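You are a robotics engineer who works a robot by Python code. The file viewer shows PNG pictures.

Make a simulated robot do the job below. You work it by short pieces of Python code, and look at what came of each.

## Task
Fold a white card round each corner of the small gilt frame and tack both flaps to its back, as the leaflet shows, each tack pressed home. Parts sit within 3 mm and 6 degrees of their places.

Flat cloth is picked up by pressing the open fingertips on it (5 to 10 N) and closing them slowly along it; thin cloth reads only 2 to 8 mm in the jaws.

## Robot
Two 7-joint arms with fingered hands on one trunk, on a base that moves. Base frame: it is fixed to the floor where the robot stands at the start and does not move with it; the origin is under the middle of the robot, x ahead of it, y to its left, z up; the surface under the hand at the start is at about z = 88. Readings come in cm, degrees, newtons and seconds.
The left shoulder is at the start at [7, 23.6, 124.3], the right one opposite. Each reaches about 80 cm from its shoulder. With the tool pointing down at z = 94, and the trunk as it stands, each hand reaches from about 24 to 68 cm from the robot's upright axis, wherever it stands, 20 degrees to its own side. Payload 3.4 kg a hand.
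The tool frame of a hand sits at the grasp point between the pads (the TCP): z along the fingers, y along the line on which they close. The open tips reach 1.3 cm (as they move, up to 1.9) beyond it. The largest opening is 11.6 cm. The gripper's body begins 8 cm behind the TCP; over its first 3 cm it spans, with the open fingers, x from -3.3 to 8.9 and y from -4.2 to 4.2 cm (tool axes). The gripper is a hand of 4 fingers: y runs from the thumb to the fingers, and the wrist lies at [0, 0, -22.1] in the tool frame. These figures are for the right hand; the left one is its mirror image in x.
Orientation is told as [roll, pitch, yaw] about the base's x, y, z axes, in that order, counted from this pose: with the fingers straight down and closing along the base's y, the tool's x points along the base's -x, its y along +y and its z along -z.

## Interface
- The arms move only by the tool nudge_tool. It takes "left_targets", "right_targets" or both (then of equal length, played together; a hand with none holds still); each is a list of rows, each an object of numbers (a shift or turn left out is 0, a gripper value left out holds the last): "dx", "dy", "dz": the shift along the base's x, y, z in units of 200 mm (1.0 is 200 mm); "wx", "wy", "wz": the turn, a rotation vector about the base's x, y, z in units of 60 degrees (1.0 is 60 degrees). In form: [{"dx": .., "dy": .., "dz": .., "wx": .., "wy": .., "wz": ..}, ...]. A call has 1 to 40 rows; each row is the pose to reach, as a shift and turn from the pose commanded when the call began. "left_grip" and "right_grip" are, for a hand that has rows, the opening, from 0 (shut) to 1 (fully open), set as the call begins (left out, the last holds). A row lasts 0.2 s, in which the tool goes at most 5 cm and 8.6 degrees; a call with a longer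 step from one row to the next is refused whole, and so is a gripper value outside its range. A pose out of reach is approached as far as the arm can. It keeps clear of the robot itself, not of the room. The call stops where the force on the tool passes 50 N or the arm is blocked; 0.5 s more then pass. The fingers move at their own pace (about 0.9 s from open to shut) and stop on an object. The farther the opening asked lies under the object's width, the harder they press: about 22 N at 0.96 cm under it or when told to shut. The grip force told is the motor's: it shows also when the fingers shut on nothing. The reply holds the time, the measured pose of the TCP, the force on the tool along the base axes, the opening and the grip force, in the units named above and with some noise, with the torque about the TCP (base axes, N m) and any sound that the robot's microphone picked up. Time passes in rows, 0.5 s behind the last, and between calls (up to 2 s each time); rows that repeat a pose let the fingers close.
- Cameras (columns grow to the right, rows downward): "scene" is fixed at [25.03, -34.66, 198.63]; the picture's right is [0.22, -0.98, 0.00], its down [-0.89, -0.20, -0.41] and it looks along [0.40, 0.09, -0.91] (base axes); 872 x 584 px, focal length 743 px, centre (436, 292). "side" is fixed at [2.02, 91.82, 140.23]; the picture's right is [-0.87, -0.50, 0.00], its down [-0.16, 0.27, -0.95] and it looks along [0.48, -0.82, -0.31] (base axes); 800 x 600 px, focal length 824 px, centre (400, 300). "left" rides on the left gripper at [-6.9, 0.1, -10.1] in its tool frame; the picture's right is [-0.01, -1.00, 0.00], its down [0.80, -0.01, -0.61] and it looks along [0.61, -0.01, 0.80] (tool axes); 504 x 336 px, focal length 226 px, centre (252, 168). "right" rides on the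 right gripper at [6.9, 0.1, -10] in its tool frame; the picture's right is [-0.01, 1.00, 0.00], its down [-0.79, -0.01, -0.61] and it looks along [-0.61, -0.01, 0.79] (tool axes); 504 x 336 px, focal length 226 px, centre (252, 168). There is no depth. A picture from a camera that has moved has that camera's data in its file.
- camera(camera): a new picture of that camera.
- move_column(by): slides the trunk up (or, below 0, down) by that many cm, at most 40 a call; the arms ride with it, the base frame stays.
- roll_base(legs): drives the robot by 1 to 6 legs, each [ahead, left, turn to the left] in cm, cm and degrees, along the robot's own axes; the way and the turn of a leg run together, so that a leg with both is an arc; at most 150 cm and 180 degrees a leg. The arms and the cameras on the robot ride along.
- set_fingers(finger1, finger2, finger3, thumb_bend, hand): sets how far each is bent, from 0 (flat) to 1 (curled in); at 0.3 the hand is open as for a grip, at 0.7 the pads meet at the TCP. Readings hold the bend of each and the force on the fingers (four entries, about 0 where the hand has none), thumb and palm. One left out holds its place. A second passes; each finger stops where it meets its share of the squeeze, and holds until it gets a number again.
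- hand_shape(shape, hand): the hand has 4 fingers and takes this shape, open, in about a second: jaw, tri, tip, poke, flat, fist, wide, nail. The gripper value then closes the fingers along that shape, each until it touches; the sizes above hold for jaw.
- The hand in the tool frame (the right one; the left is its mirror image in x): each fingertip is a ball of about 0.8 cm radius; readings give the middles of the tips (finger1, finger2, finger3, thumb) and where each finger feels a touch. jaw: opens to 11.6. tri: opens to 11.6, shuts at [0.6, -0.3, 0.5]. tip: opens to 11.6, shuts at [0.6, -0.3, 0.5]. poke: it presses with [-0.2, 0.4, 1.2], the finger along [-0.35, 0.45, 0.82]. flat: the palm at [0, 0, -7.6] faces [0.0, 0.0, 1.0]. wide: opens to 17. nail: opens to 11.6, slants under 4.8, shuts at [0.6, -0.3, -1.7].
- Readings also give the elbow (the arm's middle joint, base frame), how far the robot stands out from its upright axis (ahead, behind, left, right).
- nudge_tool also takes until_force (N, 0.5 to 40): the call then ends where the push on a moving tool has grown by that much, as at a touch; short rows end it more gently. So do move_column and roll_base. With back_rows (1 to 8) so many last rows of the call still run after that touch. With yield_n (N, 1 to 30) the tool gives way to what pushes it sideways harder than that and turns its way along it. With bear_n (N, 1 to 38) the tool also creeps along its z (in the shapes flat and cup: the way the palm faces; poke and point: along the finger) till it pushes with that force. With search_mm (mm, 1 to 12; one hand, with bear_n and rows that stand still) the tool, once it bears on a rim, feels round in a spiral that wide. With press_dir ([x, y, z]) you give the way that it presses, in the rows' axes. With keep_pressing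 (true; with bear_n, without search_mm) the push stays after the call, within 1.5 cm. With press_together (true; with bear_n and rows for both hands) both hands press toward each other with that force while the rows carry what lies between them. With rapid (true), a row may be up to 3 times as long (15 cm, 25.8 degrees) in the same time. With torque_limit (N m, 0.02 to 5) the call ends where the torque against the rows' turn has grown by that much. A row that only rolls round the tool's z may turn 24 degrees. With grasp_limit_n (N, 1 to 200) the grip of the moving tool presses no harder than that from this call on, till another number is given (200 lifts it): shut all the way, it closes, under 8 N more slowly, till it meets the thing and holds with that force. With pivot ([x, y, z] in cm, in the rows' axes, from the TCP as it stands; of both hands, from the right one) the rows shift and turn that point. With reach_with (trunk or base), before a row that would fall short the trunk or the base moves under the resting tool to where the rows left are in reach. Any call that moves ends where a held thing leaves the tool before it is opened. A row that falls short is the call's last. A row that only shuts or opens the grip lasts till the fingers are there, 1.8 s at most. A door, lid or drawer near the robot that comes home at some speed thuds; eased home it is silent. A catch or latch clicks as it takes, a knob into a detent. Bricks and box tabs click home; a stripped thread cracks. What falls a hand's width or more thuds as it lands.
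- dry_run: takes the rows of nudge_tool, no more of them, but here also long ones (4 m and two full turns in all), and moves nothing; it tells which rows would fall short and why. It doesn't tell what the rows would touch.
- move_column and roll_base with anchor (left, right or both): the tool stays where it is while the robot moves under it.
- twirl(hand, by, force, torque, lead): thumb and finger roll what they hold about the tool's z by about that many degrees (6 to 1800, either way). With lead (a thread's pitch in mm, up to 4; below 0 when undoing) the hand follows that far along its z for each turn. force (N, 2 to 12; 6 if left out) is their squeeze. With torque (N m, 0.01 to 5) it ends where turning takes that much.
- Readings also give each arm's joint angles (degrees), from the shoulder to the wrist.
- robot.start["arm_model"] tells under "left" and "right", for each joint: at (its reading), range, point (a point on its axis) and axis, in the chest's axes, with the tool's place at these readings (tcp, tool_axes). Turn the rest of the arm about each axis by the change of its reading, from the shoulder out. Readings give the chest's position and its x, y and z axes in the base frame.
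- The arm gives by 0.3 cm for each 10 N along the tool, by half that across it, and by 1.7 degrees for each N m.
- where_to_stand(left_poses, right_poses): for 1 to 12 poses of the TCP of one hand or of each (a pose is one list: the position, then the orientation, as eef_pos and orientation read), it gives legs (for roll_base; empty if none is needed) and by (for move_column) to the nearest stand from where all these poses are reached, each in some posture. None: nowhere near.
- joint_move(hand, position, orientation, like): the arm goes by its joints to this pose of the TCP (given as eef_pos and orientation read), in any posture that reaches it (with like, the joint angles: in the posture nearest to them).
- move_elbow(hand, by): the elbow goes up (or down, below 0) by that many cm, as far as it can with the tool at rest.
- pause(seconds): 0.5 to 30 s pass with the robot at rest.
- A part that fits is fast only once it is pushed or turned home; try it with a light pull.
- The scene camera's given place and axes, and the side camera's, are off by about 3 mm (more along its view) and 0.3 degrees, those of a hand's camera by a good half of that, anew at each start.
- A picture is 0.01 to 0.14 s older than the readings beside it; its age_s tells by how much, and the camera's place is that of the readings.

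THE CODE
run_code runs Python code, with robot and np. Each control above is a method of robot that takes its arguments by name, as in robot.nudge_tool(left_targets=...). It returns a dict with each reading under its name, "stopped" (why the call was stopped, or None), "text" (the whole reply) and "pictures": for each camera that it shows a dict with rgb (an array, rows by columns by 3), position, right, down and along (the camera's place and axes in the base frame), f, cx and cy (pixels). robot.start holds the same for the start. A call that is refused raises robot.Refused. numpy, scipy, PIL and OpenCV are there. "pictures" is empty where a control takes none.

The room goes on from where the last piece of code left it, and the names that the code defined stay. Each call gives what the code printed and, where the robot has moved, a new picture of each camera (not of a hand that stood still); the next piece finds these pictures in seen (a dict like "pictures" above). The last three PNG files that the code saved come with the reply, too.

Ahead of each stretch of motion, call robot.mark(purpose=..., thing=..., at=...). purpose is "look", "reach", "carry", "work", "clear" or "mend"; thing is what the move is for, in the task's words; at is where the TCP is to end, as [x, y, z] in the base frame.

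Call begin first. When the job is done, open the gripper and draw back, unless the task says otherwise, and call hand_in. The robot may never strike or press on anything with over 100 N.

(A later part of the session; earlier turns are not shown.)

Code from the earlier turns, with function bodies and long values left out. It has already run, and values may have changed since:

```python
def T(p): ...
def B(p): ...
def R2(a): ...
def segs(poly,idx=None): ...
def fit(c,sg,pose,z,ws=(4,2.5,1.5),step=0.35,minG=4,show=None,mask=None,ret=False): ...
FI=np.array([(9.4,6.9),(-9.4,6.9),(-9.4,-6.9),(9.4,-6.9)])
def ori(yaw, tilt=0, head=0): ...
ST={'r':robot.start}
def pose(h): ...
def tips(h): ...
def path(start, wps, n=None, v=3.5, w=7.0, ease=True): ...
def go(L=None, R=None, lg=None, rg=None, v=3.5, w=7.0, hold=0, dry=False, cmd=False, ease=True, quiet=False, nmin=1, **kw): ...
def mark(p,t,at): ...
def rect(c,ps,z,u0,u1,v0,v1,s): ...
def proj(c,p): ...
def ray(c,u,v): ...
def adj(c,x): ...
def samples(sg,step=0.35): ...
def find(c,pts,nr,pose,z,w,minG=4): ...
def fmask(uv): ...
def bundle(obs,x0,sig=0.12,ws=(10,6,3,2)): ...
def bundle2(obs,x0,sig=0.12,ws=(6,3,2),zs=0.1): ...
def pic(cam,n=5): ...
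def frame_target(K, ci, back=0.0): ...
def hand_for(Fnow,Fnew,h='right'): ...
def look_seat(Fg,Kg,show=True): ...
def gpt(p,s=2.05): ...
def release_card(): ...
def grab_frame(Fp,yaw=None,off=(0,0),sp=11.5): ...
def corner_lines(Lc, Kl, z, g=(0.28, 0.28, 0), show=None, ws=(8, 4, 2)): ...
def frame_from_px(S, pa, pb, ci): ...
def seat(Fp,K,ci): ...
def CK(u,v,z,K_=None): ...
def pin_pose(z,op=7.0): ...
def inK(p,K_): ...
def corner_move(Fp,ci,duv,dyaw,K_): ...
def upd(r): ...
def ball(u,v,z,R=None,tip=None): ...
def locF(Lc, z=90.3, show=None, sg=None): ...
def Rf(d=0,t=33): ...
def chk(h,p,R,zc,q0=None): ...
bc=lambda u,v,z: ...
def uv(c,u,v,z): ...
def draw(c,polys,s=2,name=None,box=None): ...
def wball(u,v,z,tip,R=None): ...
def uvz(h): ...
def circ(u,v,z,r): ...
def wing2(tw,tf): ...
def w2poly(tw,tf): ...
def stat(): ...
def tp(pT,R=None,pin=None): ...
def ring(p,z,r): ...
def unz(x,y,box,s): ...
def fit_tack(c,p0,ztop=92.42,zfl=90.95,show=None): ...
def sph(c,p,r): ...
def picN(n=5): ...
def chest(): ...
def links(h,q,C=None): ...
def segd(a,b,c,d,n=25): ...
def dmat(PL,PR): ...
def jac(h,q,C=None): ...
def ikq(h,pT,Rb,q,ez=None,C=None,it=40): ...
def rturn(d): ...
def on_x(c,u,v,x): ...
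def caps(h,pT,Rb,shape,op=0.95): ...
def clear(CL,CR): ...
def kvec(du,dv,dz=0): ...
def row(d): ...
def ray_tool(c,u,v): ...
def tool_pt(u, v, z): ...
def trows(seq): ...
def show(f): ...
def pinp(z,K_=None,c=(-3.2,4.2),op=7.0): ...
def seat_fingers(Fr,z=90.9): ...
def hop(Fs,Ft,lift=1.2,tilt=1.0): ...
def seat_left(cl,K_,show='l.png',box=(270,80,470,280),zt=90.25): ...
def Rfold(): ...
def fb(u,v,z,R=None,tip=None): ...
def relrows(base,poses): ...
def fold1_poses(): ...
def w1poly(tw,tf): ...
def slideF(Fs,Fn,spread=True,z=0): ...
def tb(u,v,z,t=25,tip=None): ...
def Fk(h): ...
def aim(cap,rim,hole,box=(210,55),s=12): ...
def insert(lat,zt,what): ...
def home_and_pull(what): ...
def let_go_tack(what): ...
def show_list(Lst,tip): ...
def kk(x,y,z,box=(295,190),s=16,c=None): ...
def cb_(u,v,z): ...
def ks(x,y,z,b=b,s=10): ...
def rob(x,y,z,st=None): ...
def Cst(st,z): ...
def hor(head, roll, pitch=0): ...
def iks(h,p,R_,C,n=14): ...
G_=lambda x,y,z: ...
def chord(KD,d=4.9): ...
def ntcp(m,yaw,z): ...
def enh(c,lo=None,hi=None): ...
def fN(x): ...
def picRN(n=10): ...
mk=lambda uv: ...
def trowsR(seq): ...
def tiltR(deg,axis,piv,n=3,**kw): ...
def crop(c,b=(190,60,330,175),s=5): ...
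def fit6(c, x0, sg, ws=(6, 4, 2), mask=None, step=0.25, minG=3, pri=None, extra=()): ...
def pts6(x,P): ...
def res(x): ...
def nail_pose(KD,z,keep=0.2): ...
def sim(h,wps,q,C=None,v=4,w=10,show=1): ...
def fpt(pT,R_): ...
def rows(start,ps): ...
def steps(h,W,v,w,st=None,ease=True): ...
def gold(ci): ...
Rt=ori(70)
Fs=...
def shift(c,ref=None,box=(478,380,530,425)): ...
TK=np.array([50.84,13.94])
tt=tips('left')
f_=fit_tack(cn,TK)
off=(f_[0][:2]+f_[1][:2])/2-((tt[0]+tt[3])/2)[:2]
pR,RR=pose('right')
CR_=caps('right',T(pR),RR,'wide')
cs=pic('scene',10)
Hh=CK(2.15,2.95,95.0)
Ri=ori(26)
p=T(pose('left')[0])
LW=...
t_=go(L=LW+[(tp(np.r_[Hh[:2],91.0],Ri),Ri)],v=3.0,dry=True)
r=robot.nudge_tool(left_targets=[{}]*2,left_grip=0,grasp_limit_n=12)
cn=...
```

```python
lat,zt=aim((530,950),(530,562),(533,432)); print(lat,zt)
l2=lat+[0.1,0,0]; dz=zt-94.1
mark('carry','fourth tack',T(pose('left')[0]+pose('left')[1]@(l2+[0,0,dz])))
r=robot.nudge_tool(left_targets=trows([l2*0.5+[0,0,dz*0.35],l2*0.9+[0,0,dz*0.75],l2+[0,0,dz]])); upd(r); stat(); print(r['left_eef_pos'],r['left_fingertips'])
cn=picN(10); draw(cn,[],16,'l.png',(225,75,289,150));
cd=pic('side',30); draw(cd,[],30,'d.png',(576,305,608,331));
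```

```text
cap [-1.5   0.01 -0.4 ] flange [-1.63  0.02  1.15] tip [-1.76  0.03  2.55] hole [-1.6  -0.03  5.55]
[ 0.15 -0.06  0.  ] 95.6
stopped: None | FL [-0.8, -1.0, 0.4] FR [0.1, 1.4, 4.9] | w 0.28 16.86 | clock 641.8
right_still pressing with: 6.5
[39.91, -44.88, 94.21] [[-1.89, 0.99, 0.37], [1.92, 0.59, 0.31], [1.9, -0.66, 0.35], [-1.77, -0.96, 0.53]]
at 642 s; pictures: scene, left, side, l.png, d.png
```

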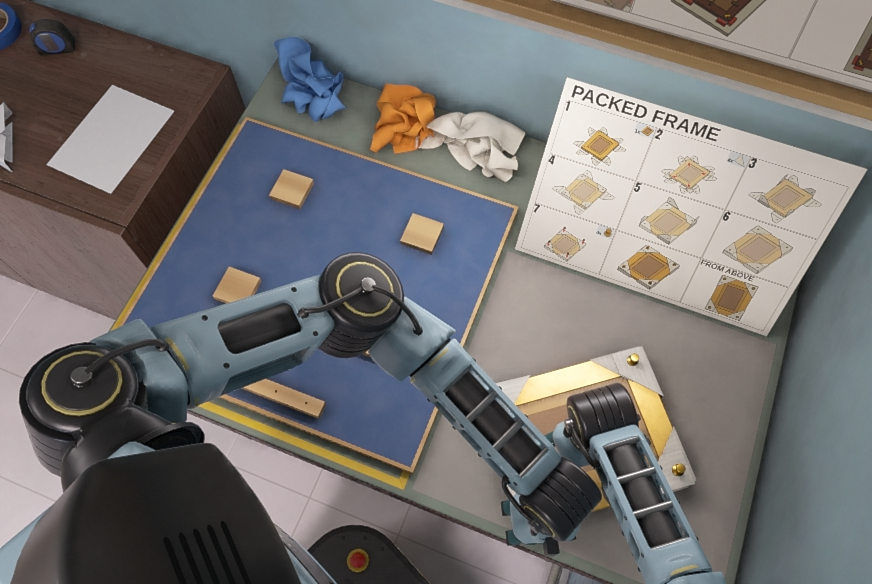

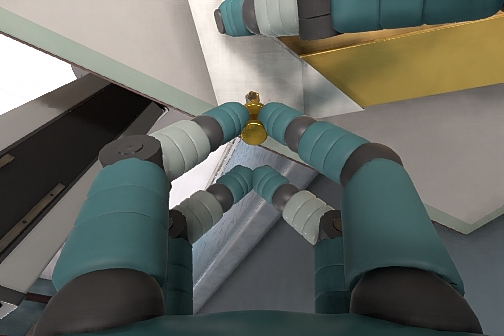

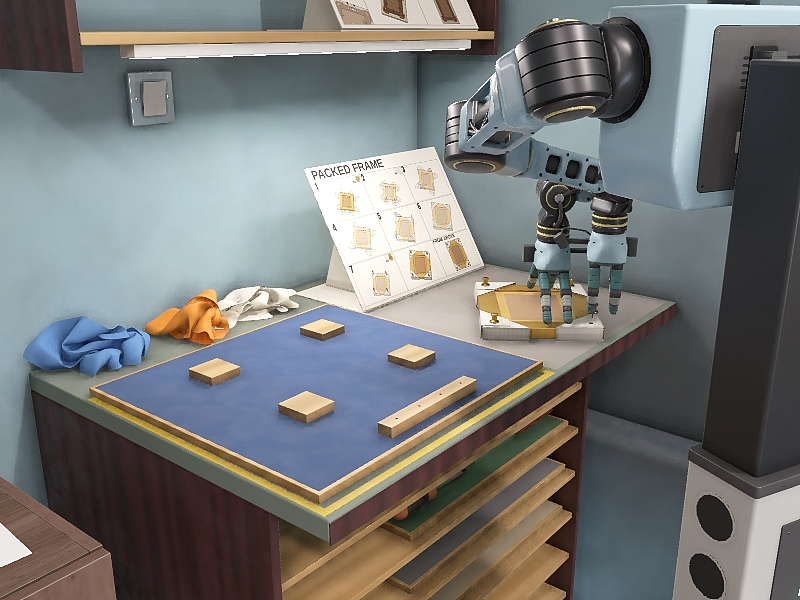

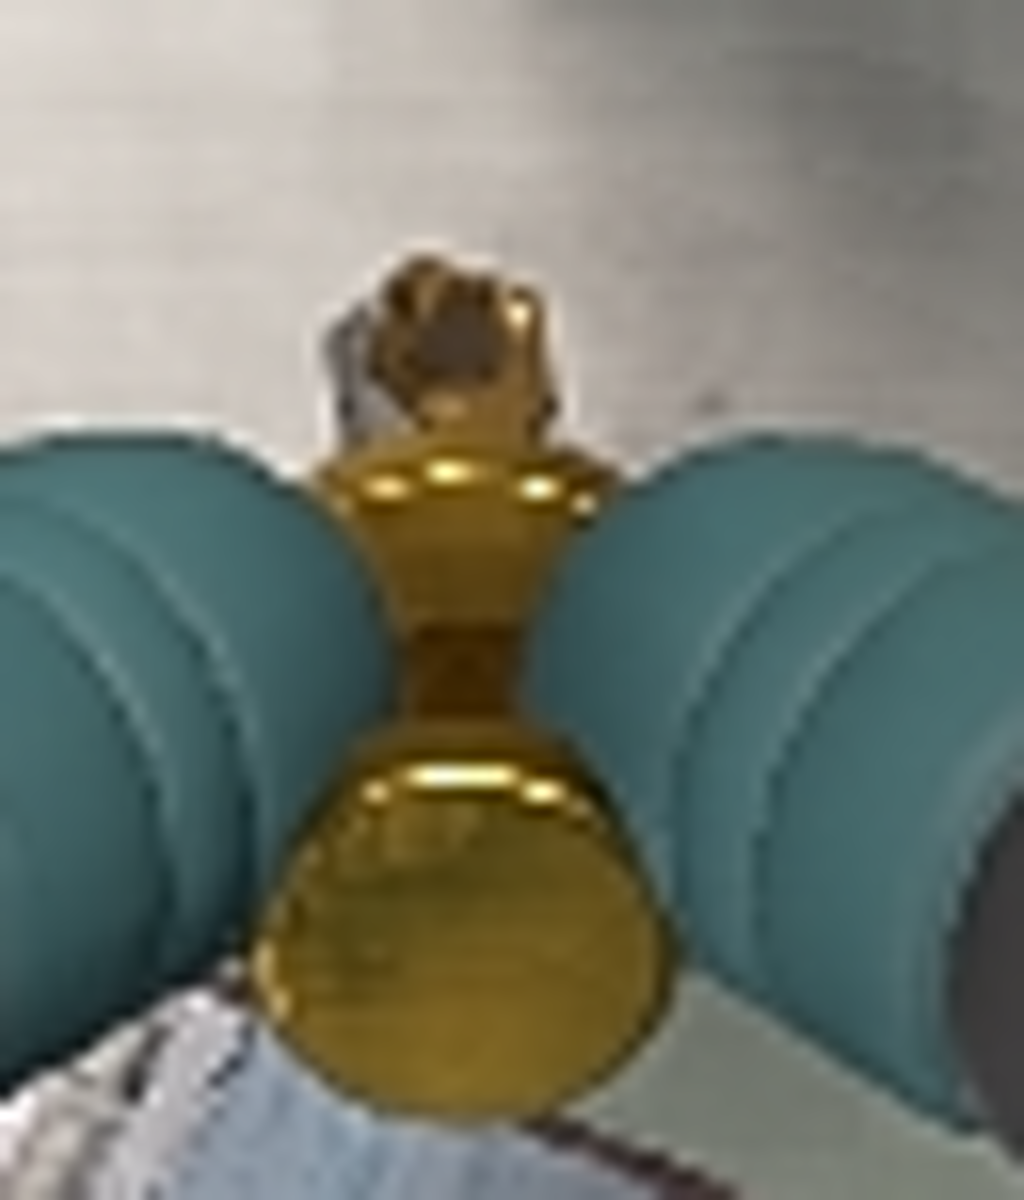

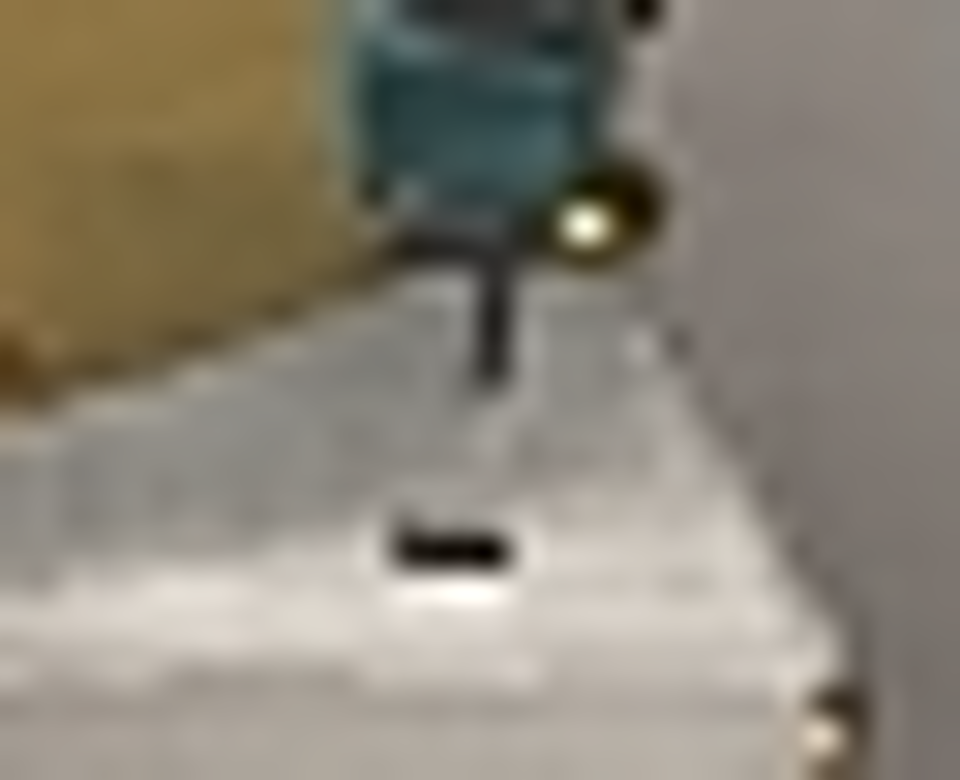

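```python
lat,zt=aim((467,950),(462,437),(458,338),(225,75),16); print(lat,zt)
print('flap hole centre',tool_pt(*unz(442,370,(225,75),16),zt-90.5))
for zz in (90.05,90.15,90.25): print(zz,tool_pt(*unz(458,338,(225,75),16),zt-zz), tool_pt(*unz(533,432,(210,55),12),95.6-zz)-np.r_[l2[:2],0])
```

```text
cap [-1.48  0.01 -0.4 ] flange [-1.61  0.03  1.15] tip [-1.72  0.05  2.55] hole [-1.74  0.03  4.16]
[-0.02 -0.03  0.  ] 94.21
flap hole centre [-1.77  0.09  3.71]
90.05 [-1.74  0.03  4.16] [-1.86  0.03  5.55]
90.15 [-1.78  0.03  4.06] [-1.89  0.03  5.45]
90.25 [-1.81  0.03  3.96] [-1.92  0.03  5.35]
at 642 s; pictures: none, as the robot has not moved
```

```python
lx,ly=-0.07,-0.02
seq=[(lx,ly,z) for z in (0.3,0.65,0.95,1.2,1.4,1.6,1.8,2.0,2.2,2.35)]
mark('work','fourth tack',T(pose('left')[0])-[0,0,2.2])
r=robot.nudge_tool(left_targets=trows(seq),until_force=4); upd(r); stat(); print(r['left_eef_pos'],r['left_fingertips'])
cn=picN(8); draw(cn,[],16,'l.png',(225,75,289,150));
cd=pic('side',30); draw(cd,[],30,'d.png',(576,305,608,331));
```

```text
stopped: stopped in row 10 (left hand): the force on the tool changed by as much as was asked; the commanded pose now lies on the row's line, as far along as the tool got | FL [2.3, 1.6, -0.9] FR [0.5, -1.2, 5.7] | w 0.36 16.88 | clock 644.4
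right_still pressing with: 6.5
heard: snap
[40.25, -44.87, 92.11] [[-1.89, 0.99, 0.37], [1.92, 0.59, 0.31], [1.9, -0.57, 0.32], [-1.89, -0.98, 0.44]]
at 644 s; pictures: scene, left, side, l.png, d.png
```

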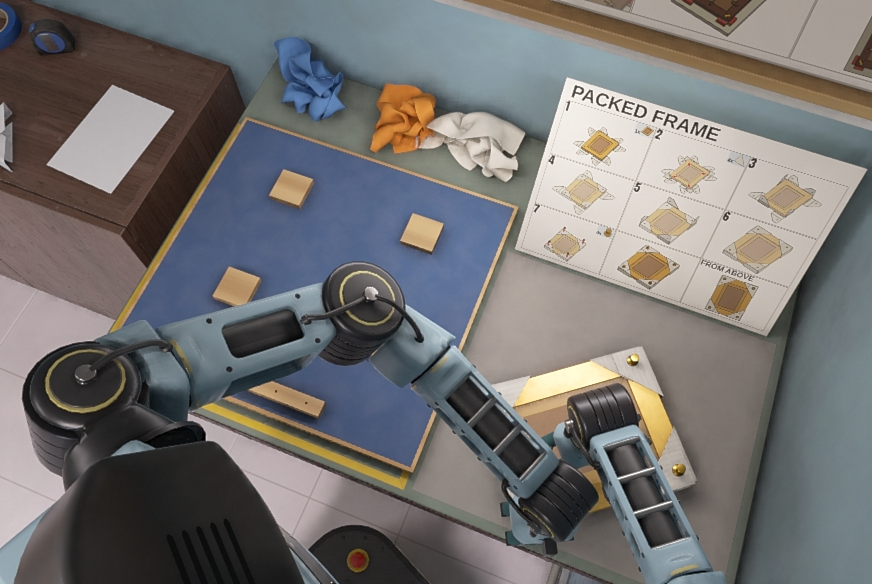

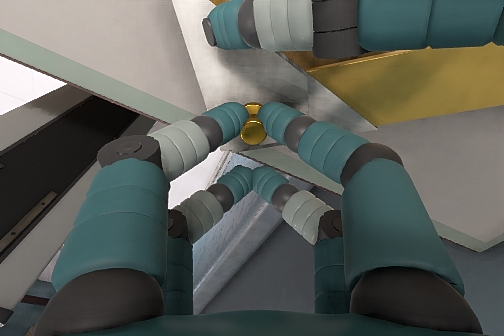

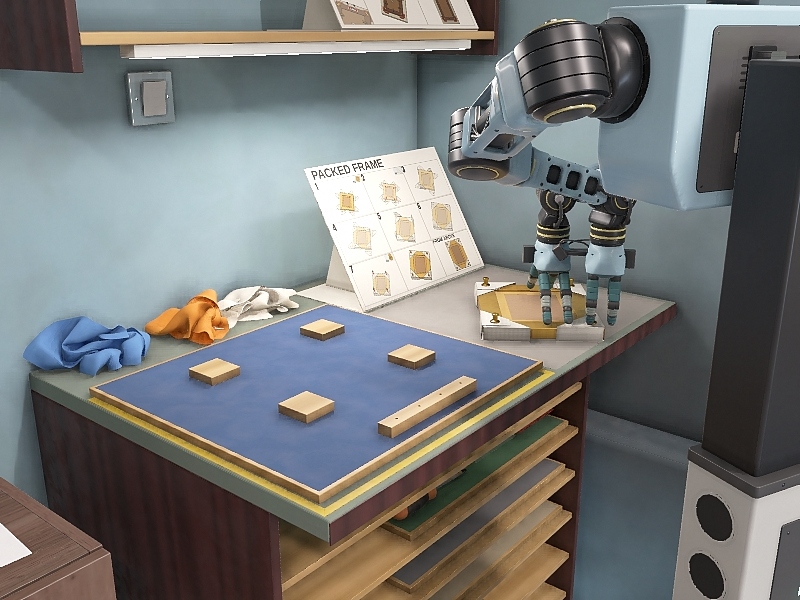

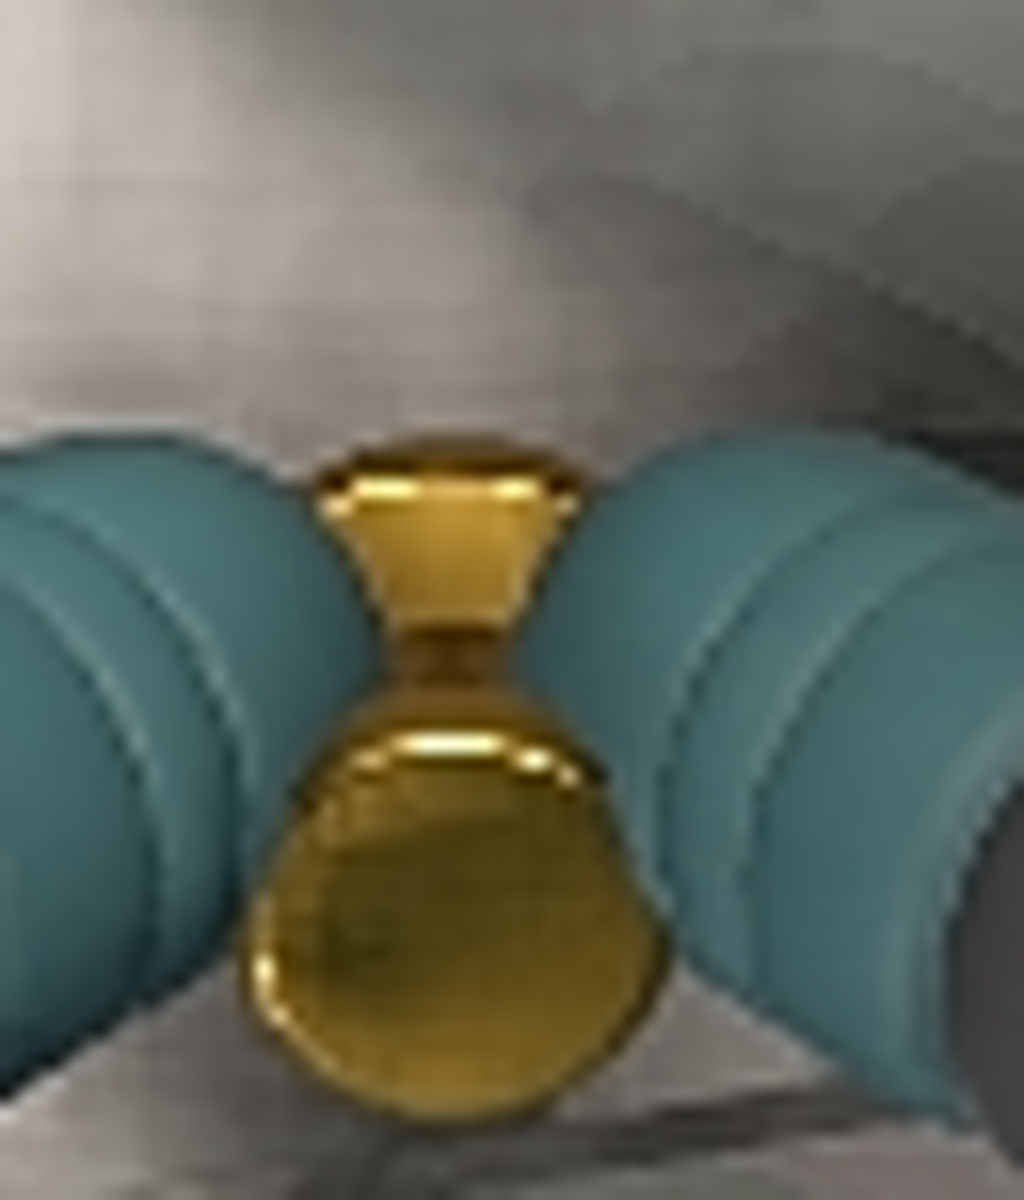

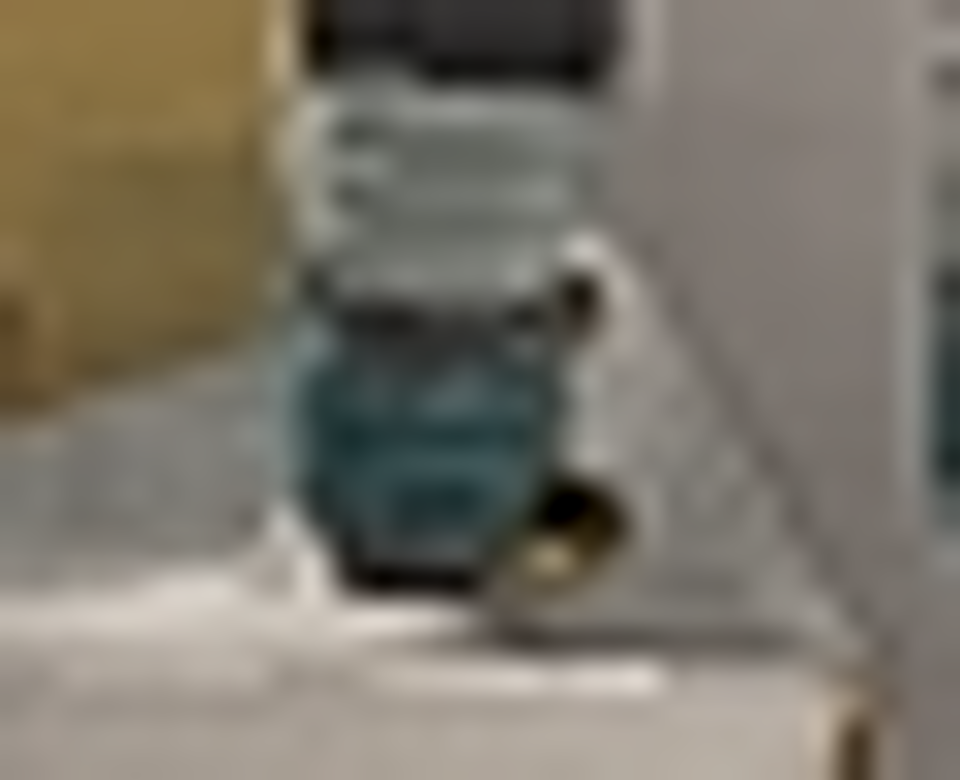

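```python
home_and_pull('fourth tack')
print(ST['r']['left_fingertips'],ST['r']['left_finger forces'])
cd=pic('side',30); draw(cd,[],30,'d.png',(576,305,608,331));
```

```text
stopped: None | FL [3.5, 1.0, 13.3] FR [-0.2, -1.0, 5.9] | w 0.54 16.88 | clock 645.6
right_still pressing with: 6.5
[40.09, -44.86, 92.07] [3.37, 1.09, 11.05]
stopped: None | FL [1.9, -0.4, -2.5] FR [-1.9, 0.6, 7.3] | w 0.48 16.87 | clock 647.0
right_still pressing with: 6.5
[40.0, -44.89, 92.05] [2.75, 0.08, -3.51]
[[-1.95, 0.85, 0.4], [1.92, 0.59, 0.31], [1.83, -0.45, 0.3], [-1.95, -0.89, 0.37]] [12.3, 0.0, 0.0, 0.0, 12.5, 0.0]
at 647 s; pictures: scene, side, d.png
```

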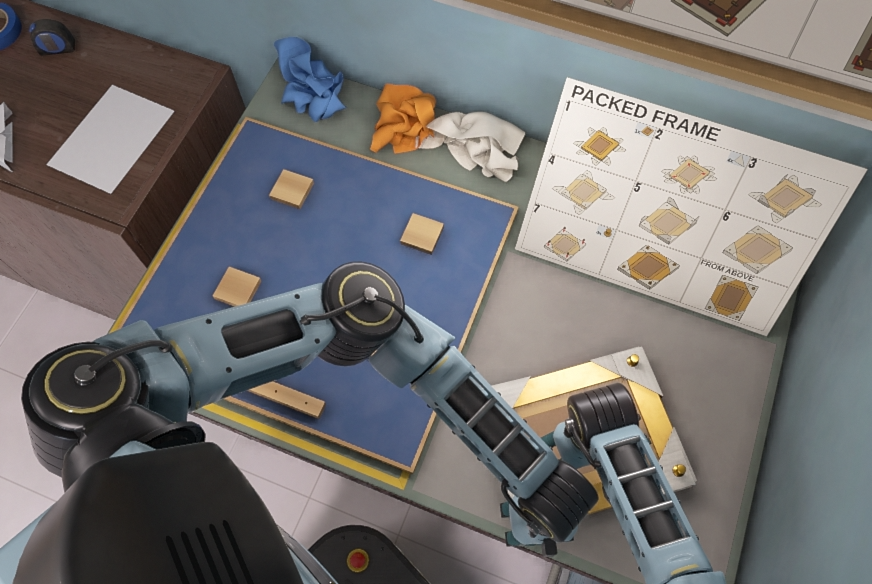

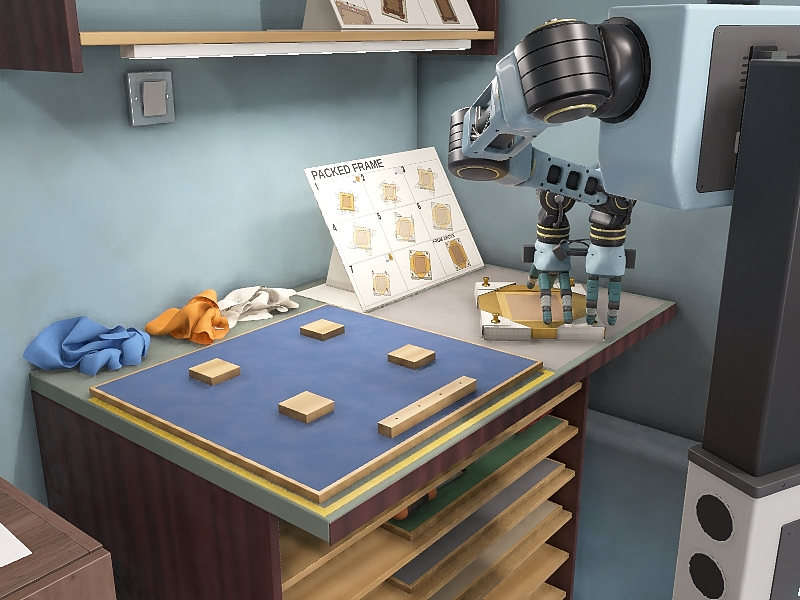

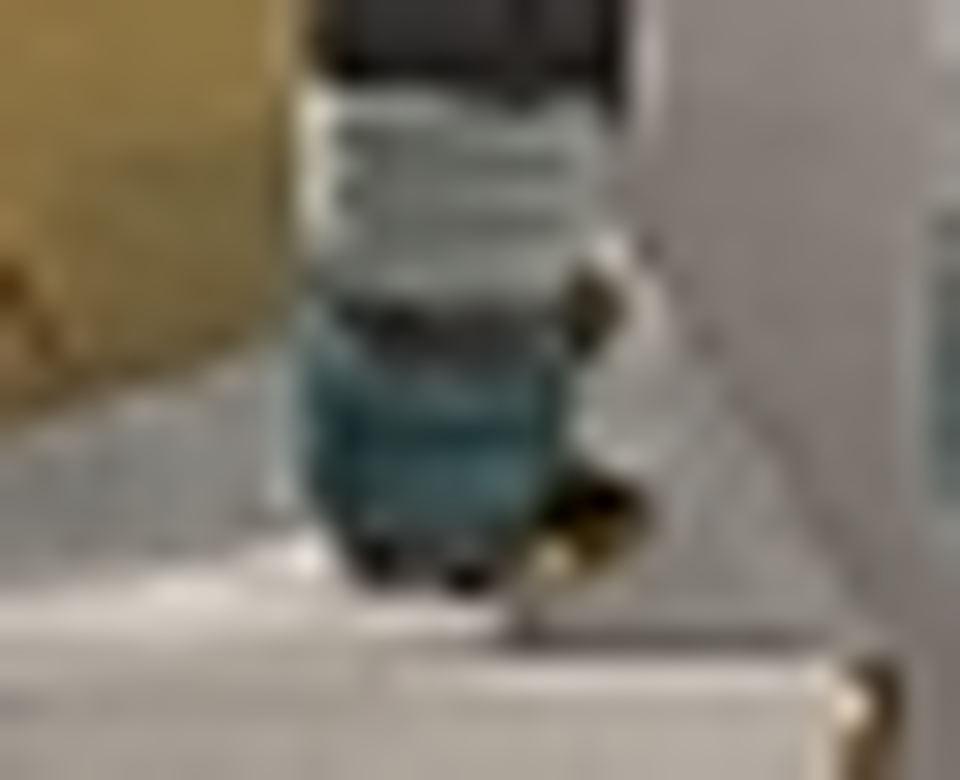

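```python
let_go_tack('fourth tack')
cn=picN(); draw(cn,[],5,'l.png',(170,0,370,170));
Fp=np.array([61.5,-41.3,127.5])
pR=T(pose('right')[0]); pL=T(pose('left')[0]); zc=ST['r']['chest position'][2]
RW=[(pR+[0.1,0,2.2],None),(pR+[0.6,0,3.2],ori(50)),(np.r_[Fp[:2],94.0],ori(Fp[2]))]
LW=[(pL+[-1.5,2.5,2],None),(np.array([46.5,-27,103.0]),ori(33)),(rob(31,11,zc-23),ori(40))]
t_=go(L=LW,R=RW,dry=True); print(t_)
nn=max(path(pose('left'),[(B(p),R_ if R_ is not None else pose('left')[1]) for p,R_ in LW],None,3.5,7),path(pose('right'),[(B(p),R_ if R_ is not None else pose('right')[1]) for p,R_ in RW],None,3.5,7))
pl_=path(pose('left'),[(B(p),R_ if R_ is not None else pose('left')[1]) for p,R_ in LW],nn,3.5,7); pr_=path(pose('right'),[(B(p),R_ if R_ is not None else pose('right')[1]) for p,R_ in RW],nn,3.5,7)
print([float(clear(caps('left',T(a[0]),a[1],'jaw'),caps('right',T(b_[0]),b_[1],'wide'))[0]) for a,b_ in zip(pl_,pr_)])
print([min((b_[0]+b_[1]@np.array(t))[2] for t in ST['r']['right_fingertips']).round(1) for b_ in pr_])
```

```text
stopped: None | FL [-0.6, -0.4, 1.0] FR [-2.0, 0.4, 6.8] | w 2.36 16.88 | clock 648.5
right_still pressing with: 6.5
every row is in reach
left fingertips at the last pose, as now bent (base frame): [[48.2, -22.4, 112.4], [44.9, -24.3, 112.4], [47.0, -27.8, 112.3], [50.2, -25.8, 112.3]]
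right fingertips at the last pose, as now bent (base frame): [[47.2, -56.5, 95.0], [45.3, -53.1, 94.9], [61.9, -44.2, 95.2], [63.7, -47.6, 95.2]]
[2.4, 2.5, 2.8, 3.6, 5.0, 6.0, 7.7, 9.9, 99.0, 99.0, 99.0, 99.0, 99.0, 99.0, 99.0, 99.0]
[np.float64(92.1), np.float64(93.6), np.float64(94.5), np.float64(94.8), np.float64(94.8), np.float64(94.9), np.float64(94.9), np.float64(94.9), np.float64(95.0), np.float64(95.0), np.float64(95.1), np.float64(95.1), np.float64(95.2), np.float64(95.2), np.float64(95.2), np.float64(95.3)]
at 649 s; pictures: scene, left, side, l.png
```

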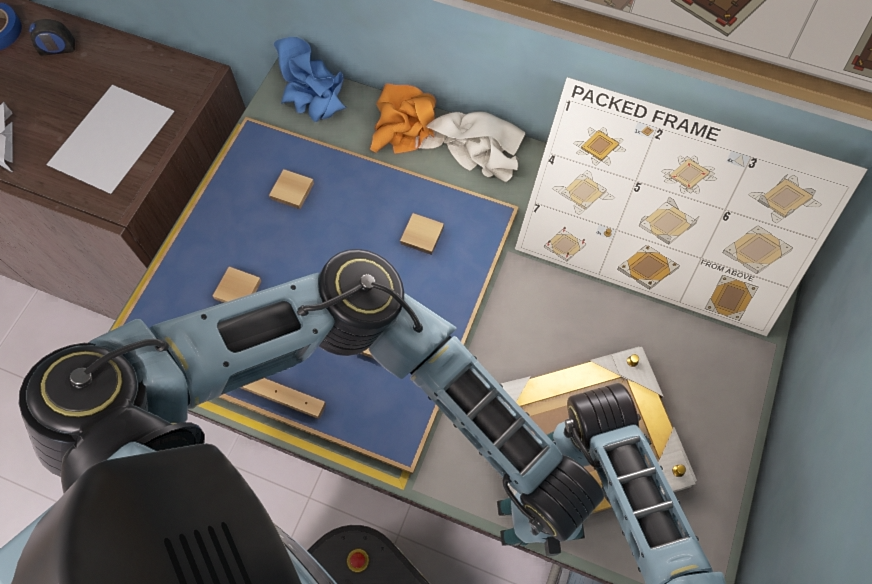

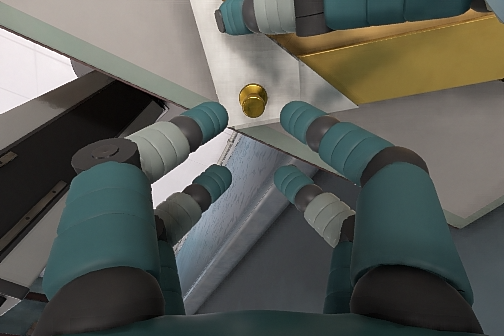

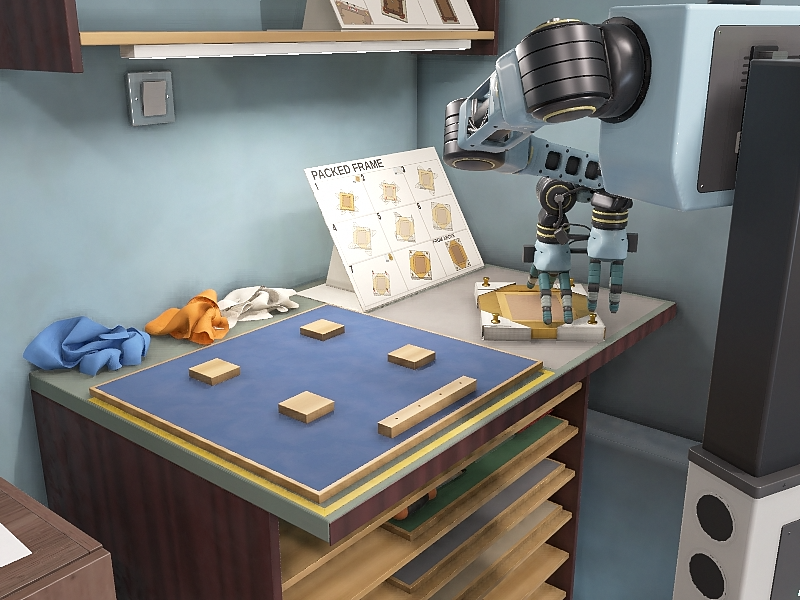

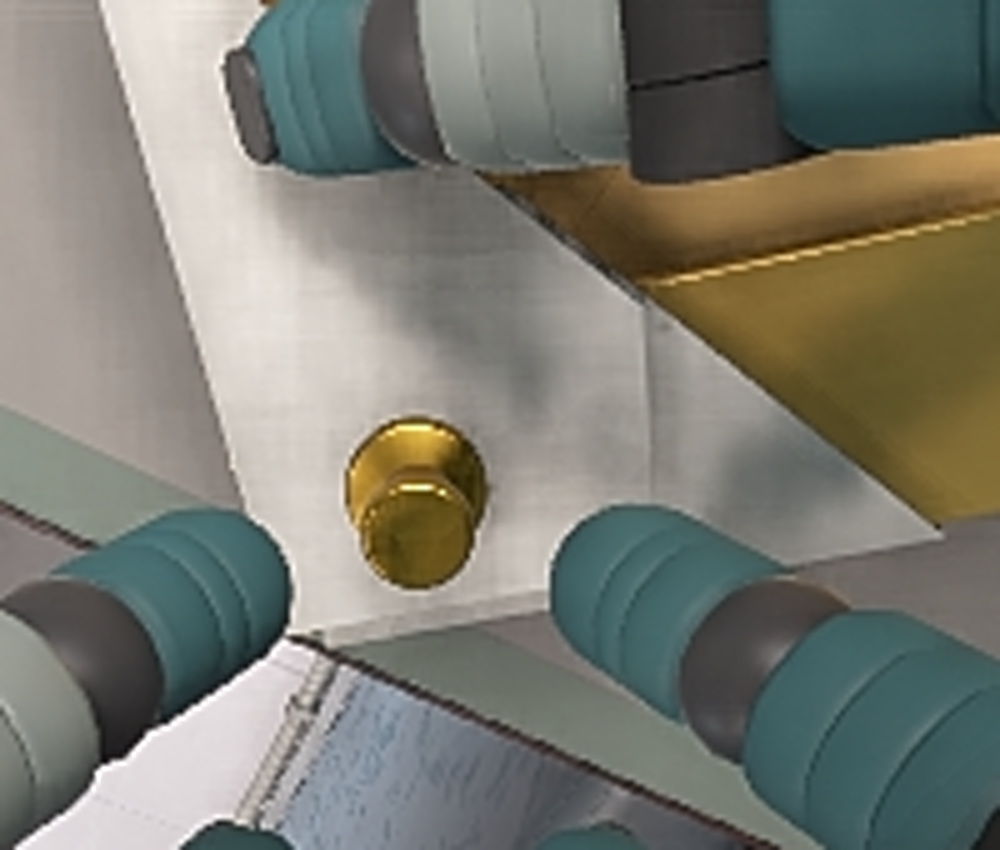

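```python
mark('reach','gilt frame',RW[-1][0])
go(L=LW,R=RW,lg=4.0,grasp_limit_n=200,quiet=True); stat()
if ST['r']['stopped'] is None:
    r=robot.hand_shape(shape='jaw',hand='right'); upd(r)
    r=robot.move_column(by=124-r['chest position'][2],anchor='right'); upd(r); stat()
    print(T(pose('left')[0]),T(pose('right')[0]),T(np.array(r['right_elbow'])),T(np.array(r['left_elbow'])),r['chest position'],r['right_joint angles'])
    cr=pic('right'); print(fit(cr,gold(-1)+segs(FI),Fp+[0,0,180],90.3,ws=(8,4,2),mask=fmask,show='r.png'))
    cs=pic('scene',10); print(fit(cs,gold(-1)+segs(FI),Fs*0+[61.37,-41.36,-52.5],90.2,ws=(4,2),step=0.2)); draw(cs,[],5,'s.png',(460,335,710,550))
    cd=pic('side',20); draw(cd,[],8,'d.png',(465,268,615,348))
```

```text
stopped: None | FL [-0.5, -1.5, 0.2] FR [0.5, 0.5, -0.3] | w 3.97 16.87 | clock 652.7
stopped: None | FL [-0.3, -0.2, -0.6] FR [0.2, 0.0, -0.2] | w 3.97 11.56 | clock 655.9
[ 50.82 -17.53 101.23] [ 61.48 -41.41  93.84] [ 34.92 -57.44 119.21] [ 60.69  11.3  123.48] [16.09, -17.42, 124.05] [80.1, 23.4, -90.7, 83.7, -98.5, 83.2, -0.7]
(array([ 61.65, -41.64, 307.81]), 91, 238, 0.27)
(array([ 61.32, -41.52, -52.53]), 326, 412, 0.37)
at 656 s; pictures: scene, right, left, side, r.png, s.png, d.png
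```

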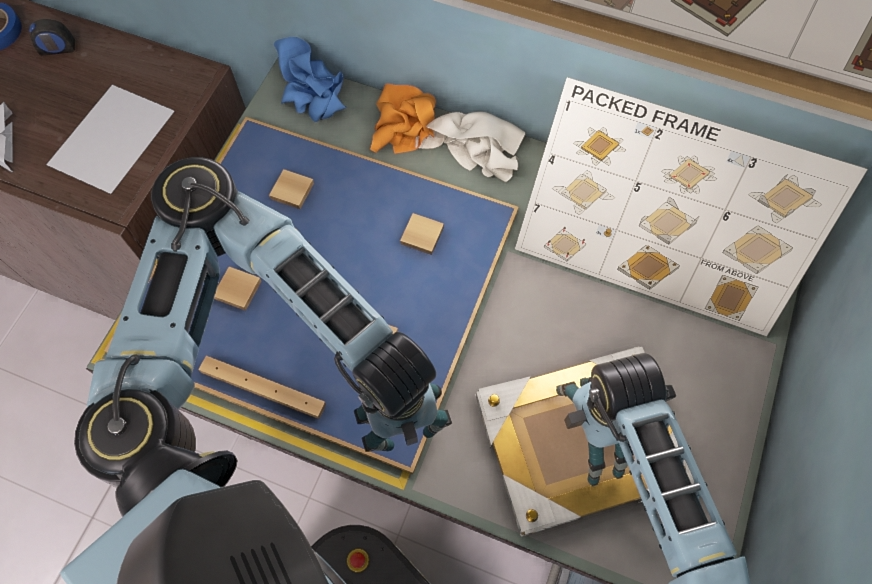

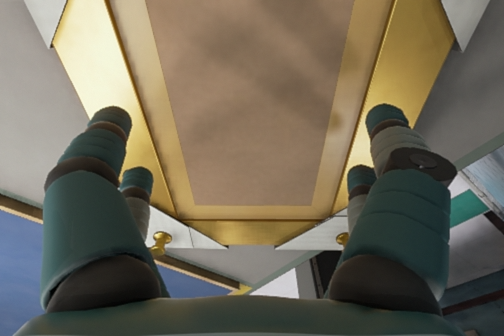

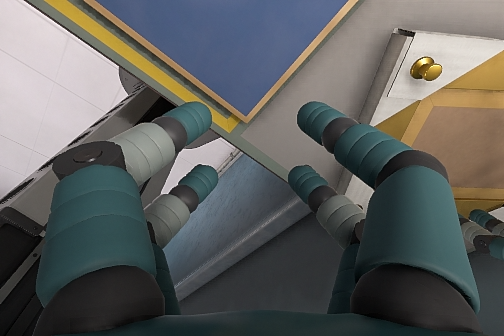

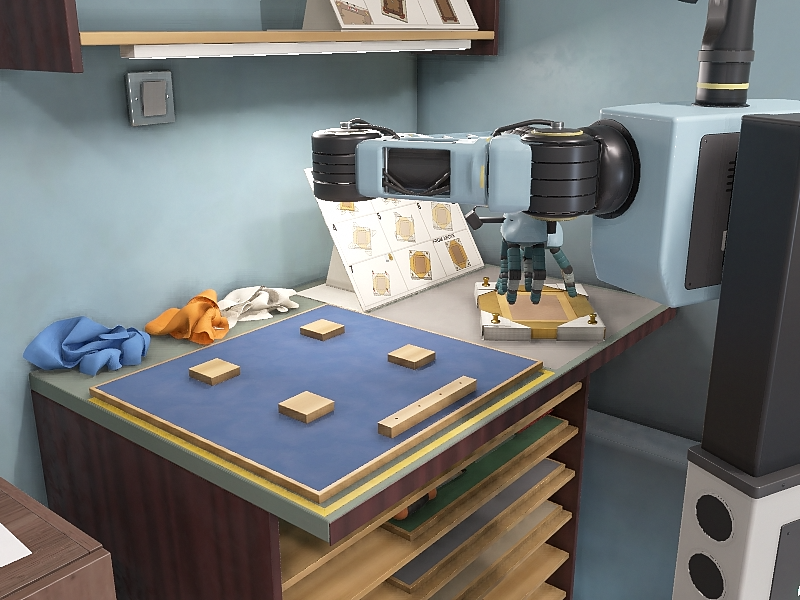

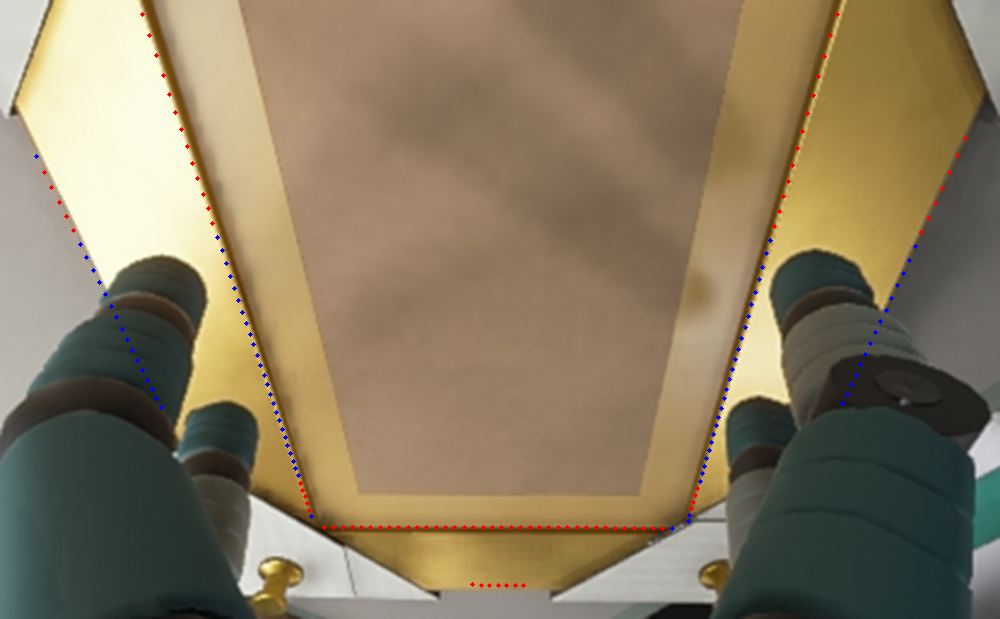

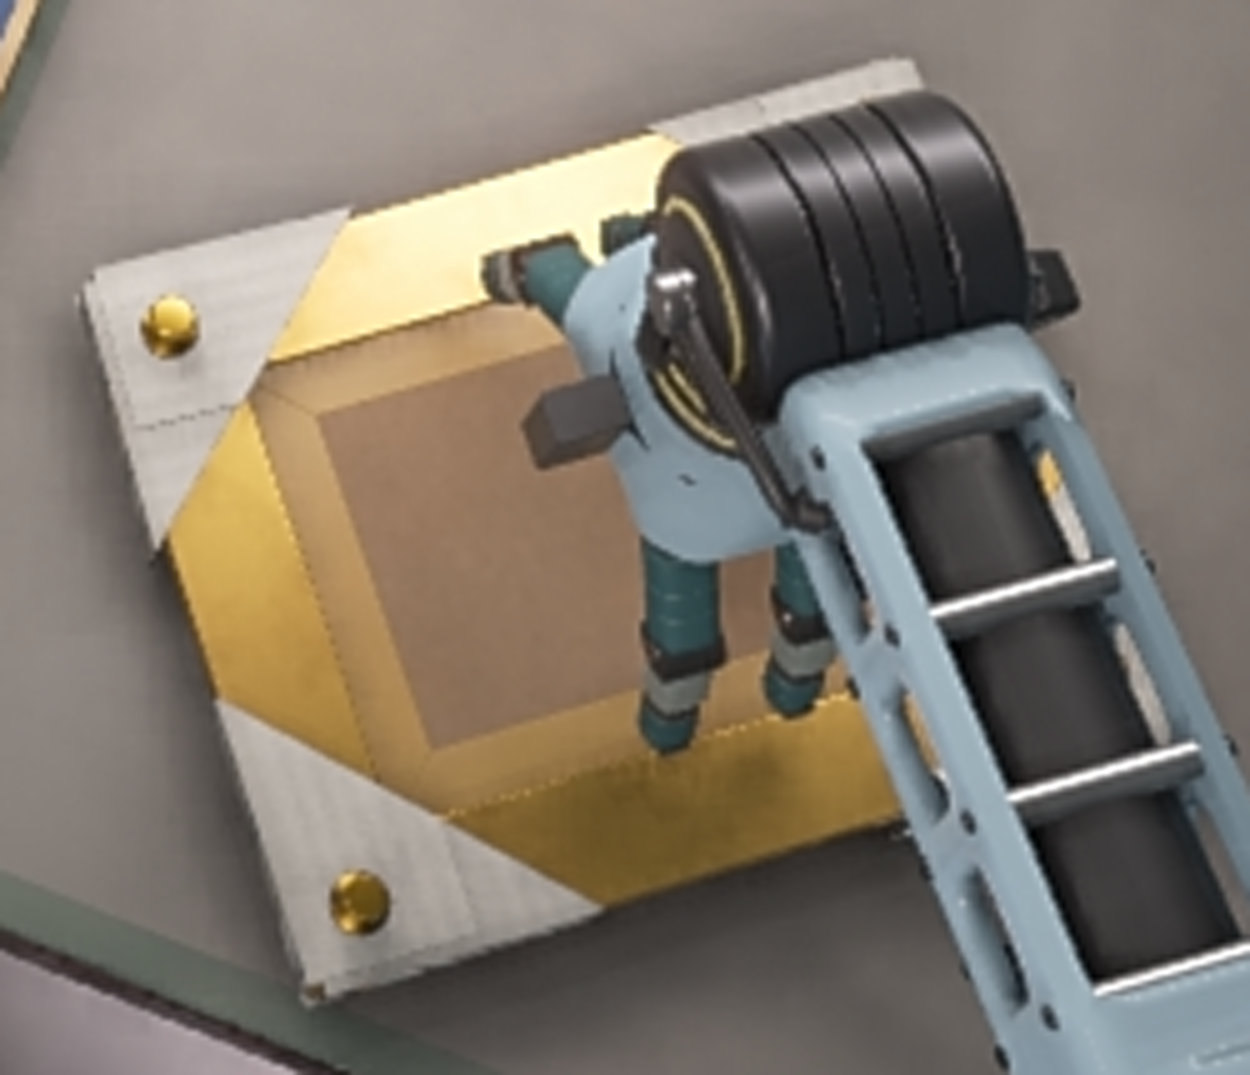

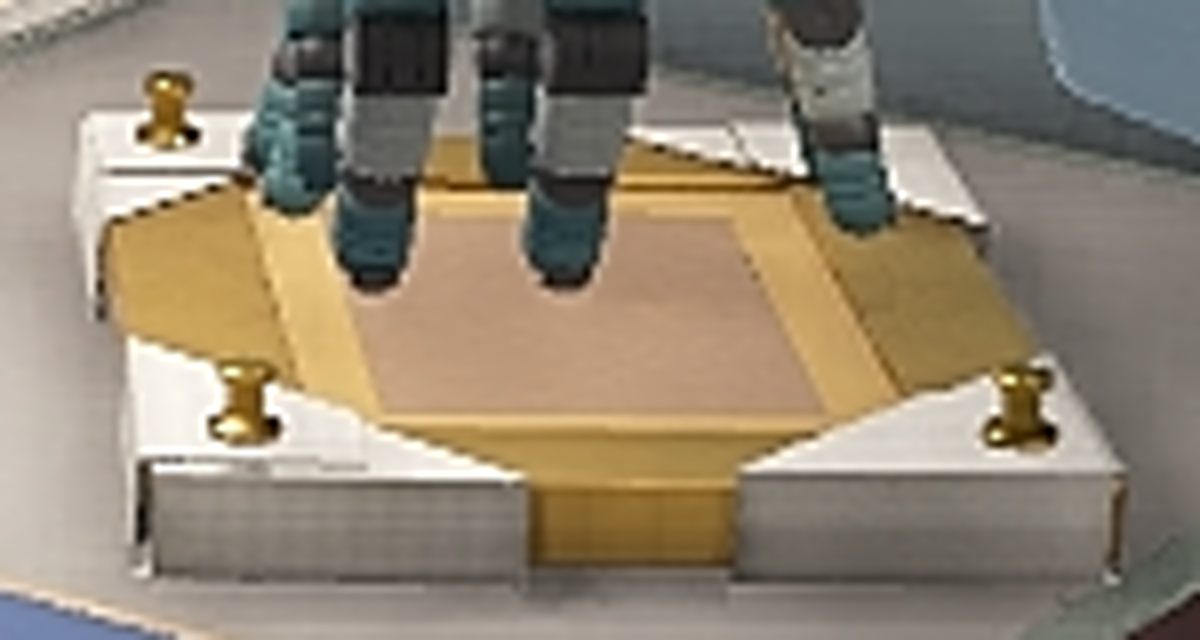

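```python
Fp=np.array([61.55,-41.55,127.6])
mark('reach','gilt frame',np.r_[Fp[:2],91.15])
go(R=[(np.r_[Fp[:2],92.6],ori(Fp[2])),(np.r_[Fp[:2],91.15],ori(Fp[2]))],rg=10.3,v=0.7,quiet=True); stat()
r=ST['r']; print(T(pose('right')[0]),r['right_fingertips'],r.get('right_touch'))
RW=[hand_for(Fp,np.array(x)) for x in ((64.6,-41.4,135),(68.2,-41.3,158),(70.6,-41.25,180))]
t_=go(R=RW,v=1.3,w=5.5,dry=True); print(t_)
if t_.startswith('every') and r['stopped'] is None and pose('right')[0][2]<91.4:
    mark('carry','gilt frame',RW[-1][0])
    r=robot.nudge_tool(right_targets=[row([0,0,-0.05])],right_grip=11.5/11.6); upd(r); stat(); print(r['right_fingertips'],r['right_finger forces'])
    go(R=RW,v=1.3,w=5.5,bear_n=4,quiet=True); stat()
    r=ST['r']; print(T(pose('right')[0]),r['right_orientation'],r['right_fingertips'],r['right_finger forces'])
    mark('clear','gilt frame',T(pose('right')[0])+[0,0,0.3])
    r=robot.nudge_tool(right_targets=[row([0,0,0.1]),row([0,0,0.3])],right_grip=10.0/11.6); upd(r); stat()
cs=pic('scene'); Fs=fit(cs,gold(-1)+segs(FI),np.array([70.5,-41.25,0]),90.2,ws=(8,4,2),show='s.png',step=0.2)[0]; print(Fs)
```

```text
stopped: None | FL [0.2, 0.6, -0.2] FR [0.3, -0.5, 1.0] | w 3.97 10.17 | clock 657.5
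[ 61.55 -41.6   91.14] [[1.87, 5.89, 0.51], [-1.92, 5.91, 0.56], [-1.88, -5.94, 0.48], [2.02, -5.94, 0.4]] [[1.86, 5.89, 1.19], [-1.89, 5.87, 1.2], [-1.93, -5.94, 1.16], None]
every row is in reach
right fingertips at the last pose, as now bent (base frame): [[64.6, -57.6, 90.5], [60.8, -57.1, 90.5], [62.6, -45.4, 90.5], [66.4, -45.9, 90.6]]
stopped: None | FL [0.0, 0.4, 0.2] FR [-0.9, 0.1, 7.4] | w 3.97 11.61 | clock 658.6
[[1.73, 6.11, 0.63], [-1.89, 6.07, 0.76], [-1.92, -6.21, 0.75], [1.82, -6.16, 0.59]] [7.4, 6.8, 7.1, 0.1, 7.1, 0.0]
stopped: None | FL [-1.2, -0.2, 0.4] FR [-1.6, 0.5, 1.4] | w 3.97 11.35 | clock 661.8
[ 70.68 -41.08  91.18] [0.2, 0.3, 170.5] [[1.95, 6.11, 0.67], [-1.82, 6.14, 0.67], [-1.95, -6.29, 0.53], [1.89, -6.32, 0.41]] [17.1, 20.8, 13.9, 0.0, 22.8, 0.1]
stopped: None | FL [0.1, 0.5, 0.3] FR [0.0, -0.1, -1.0] | w 3.97 9.85 | clock 663.8
[ 70.33 -41.22  -1.02]
at 664 s; pictures: scene, right, side, s.png
```

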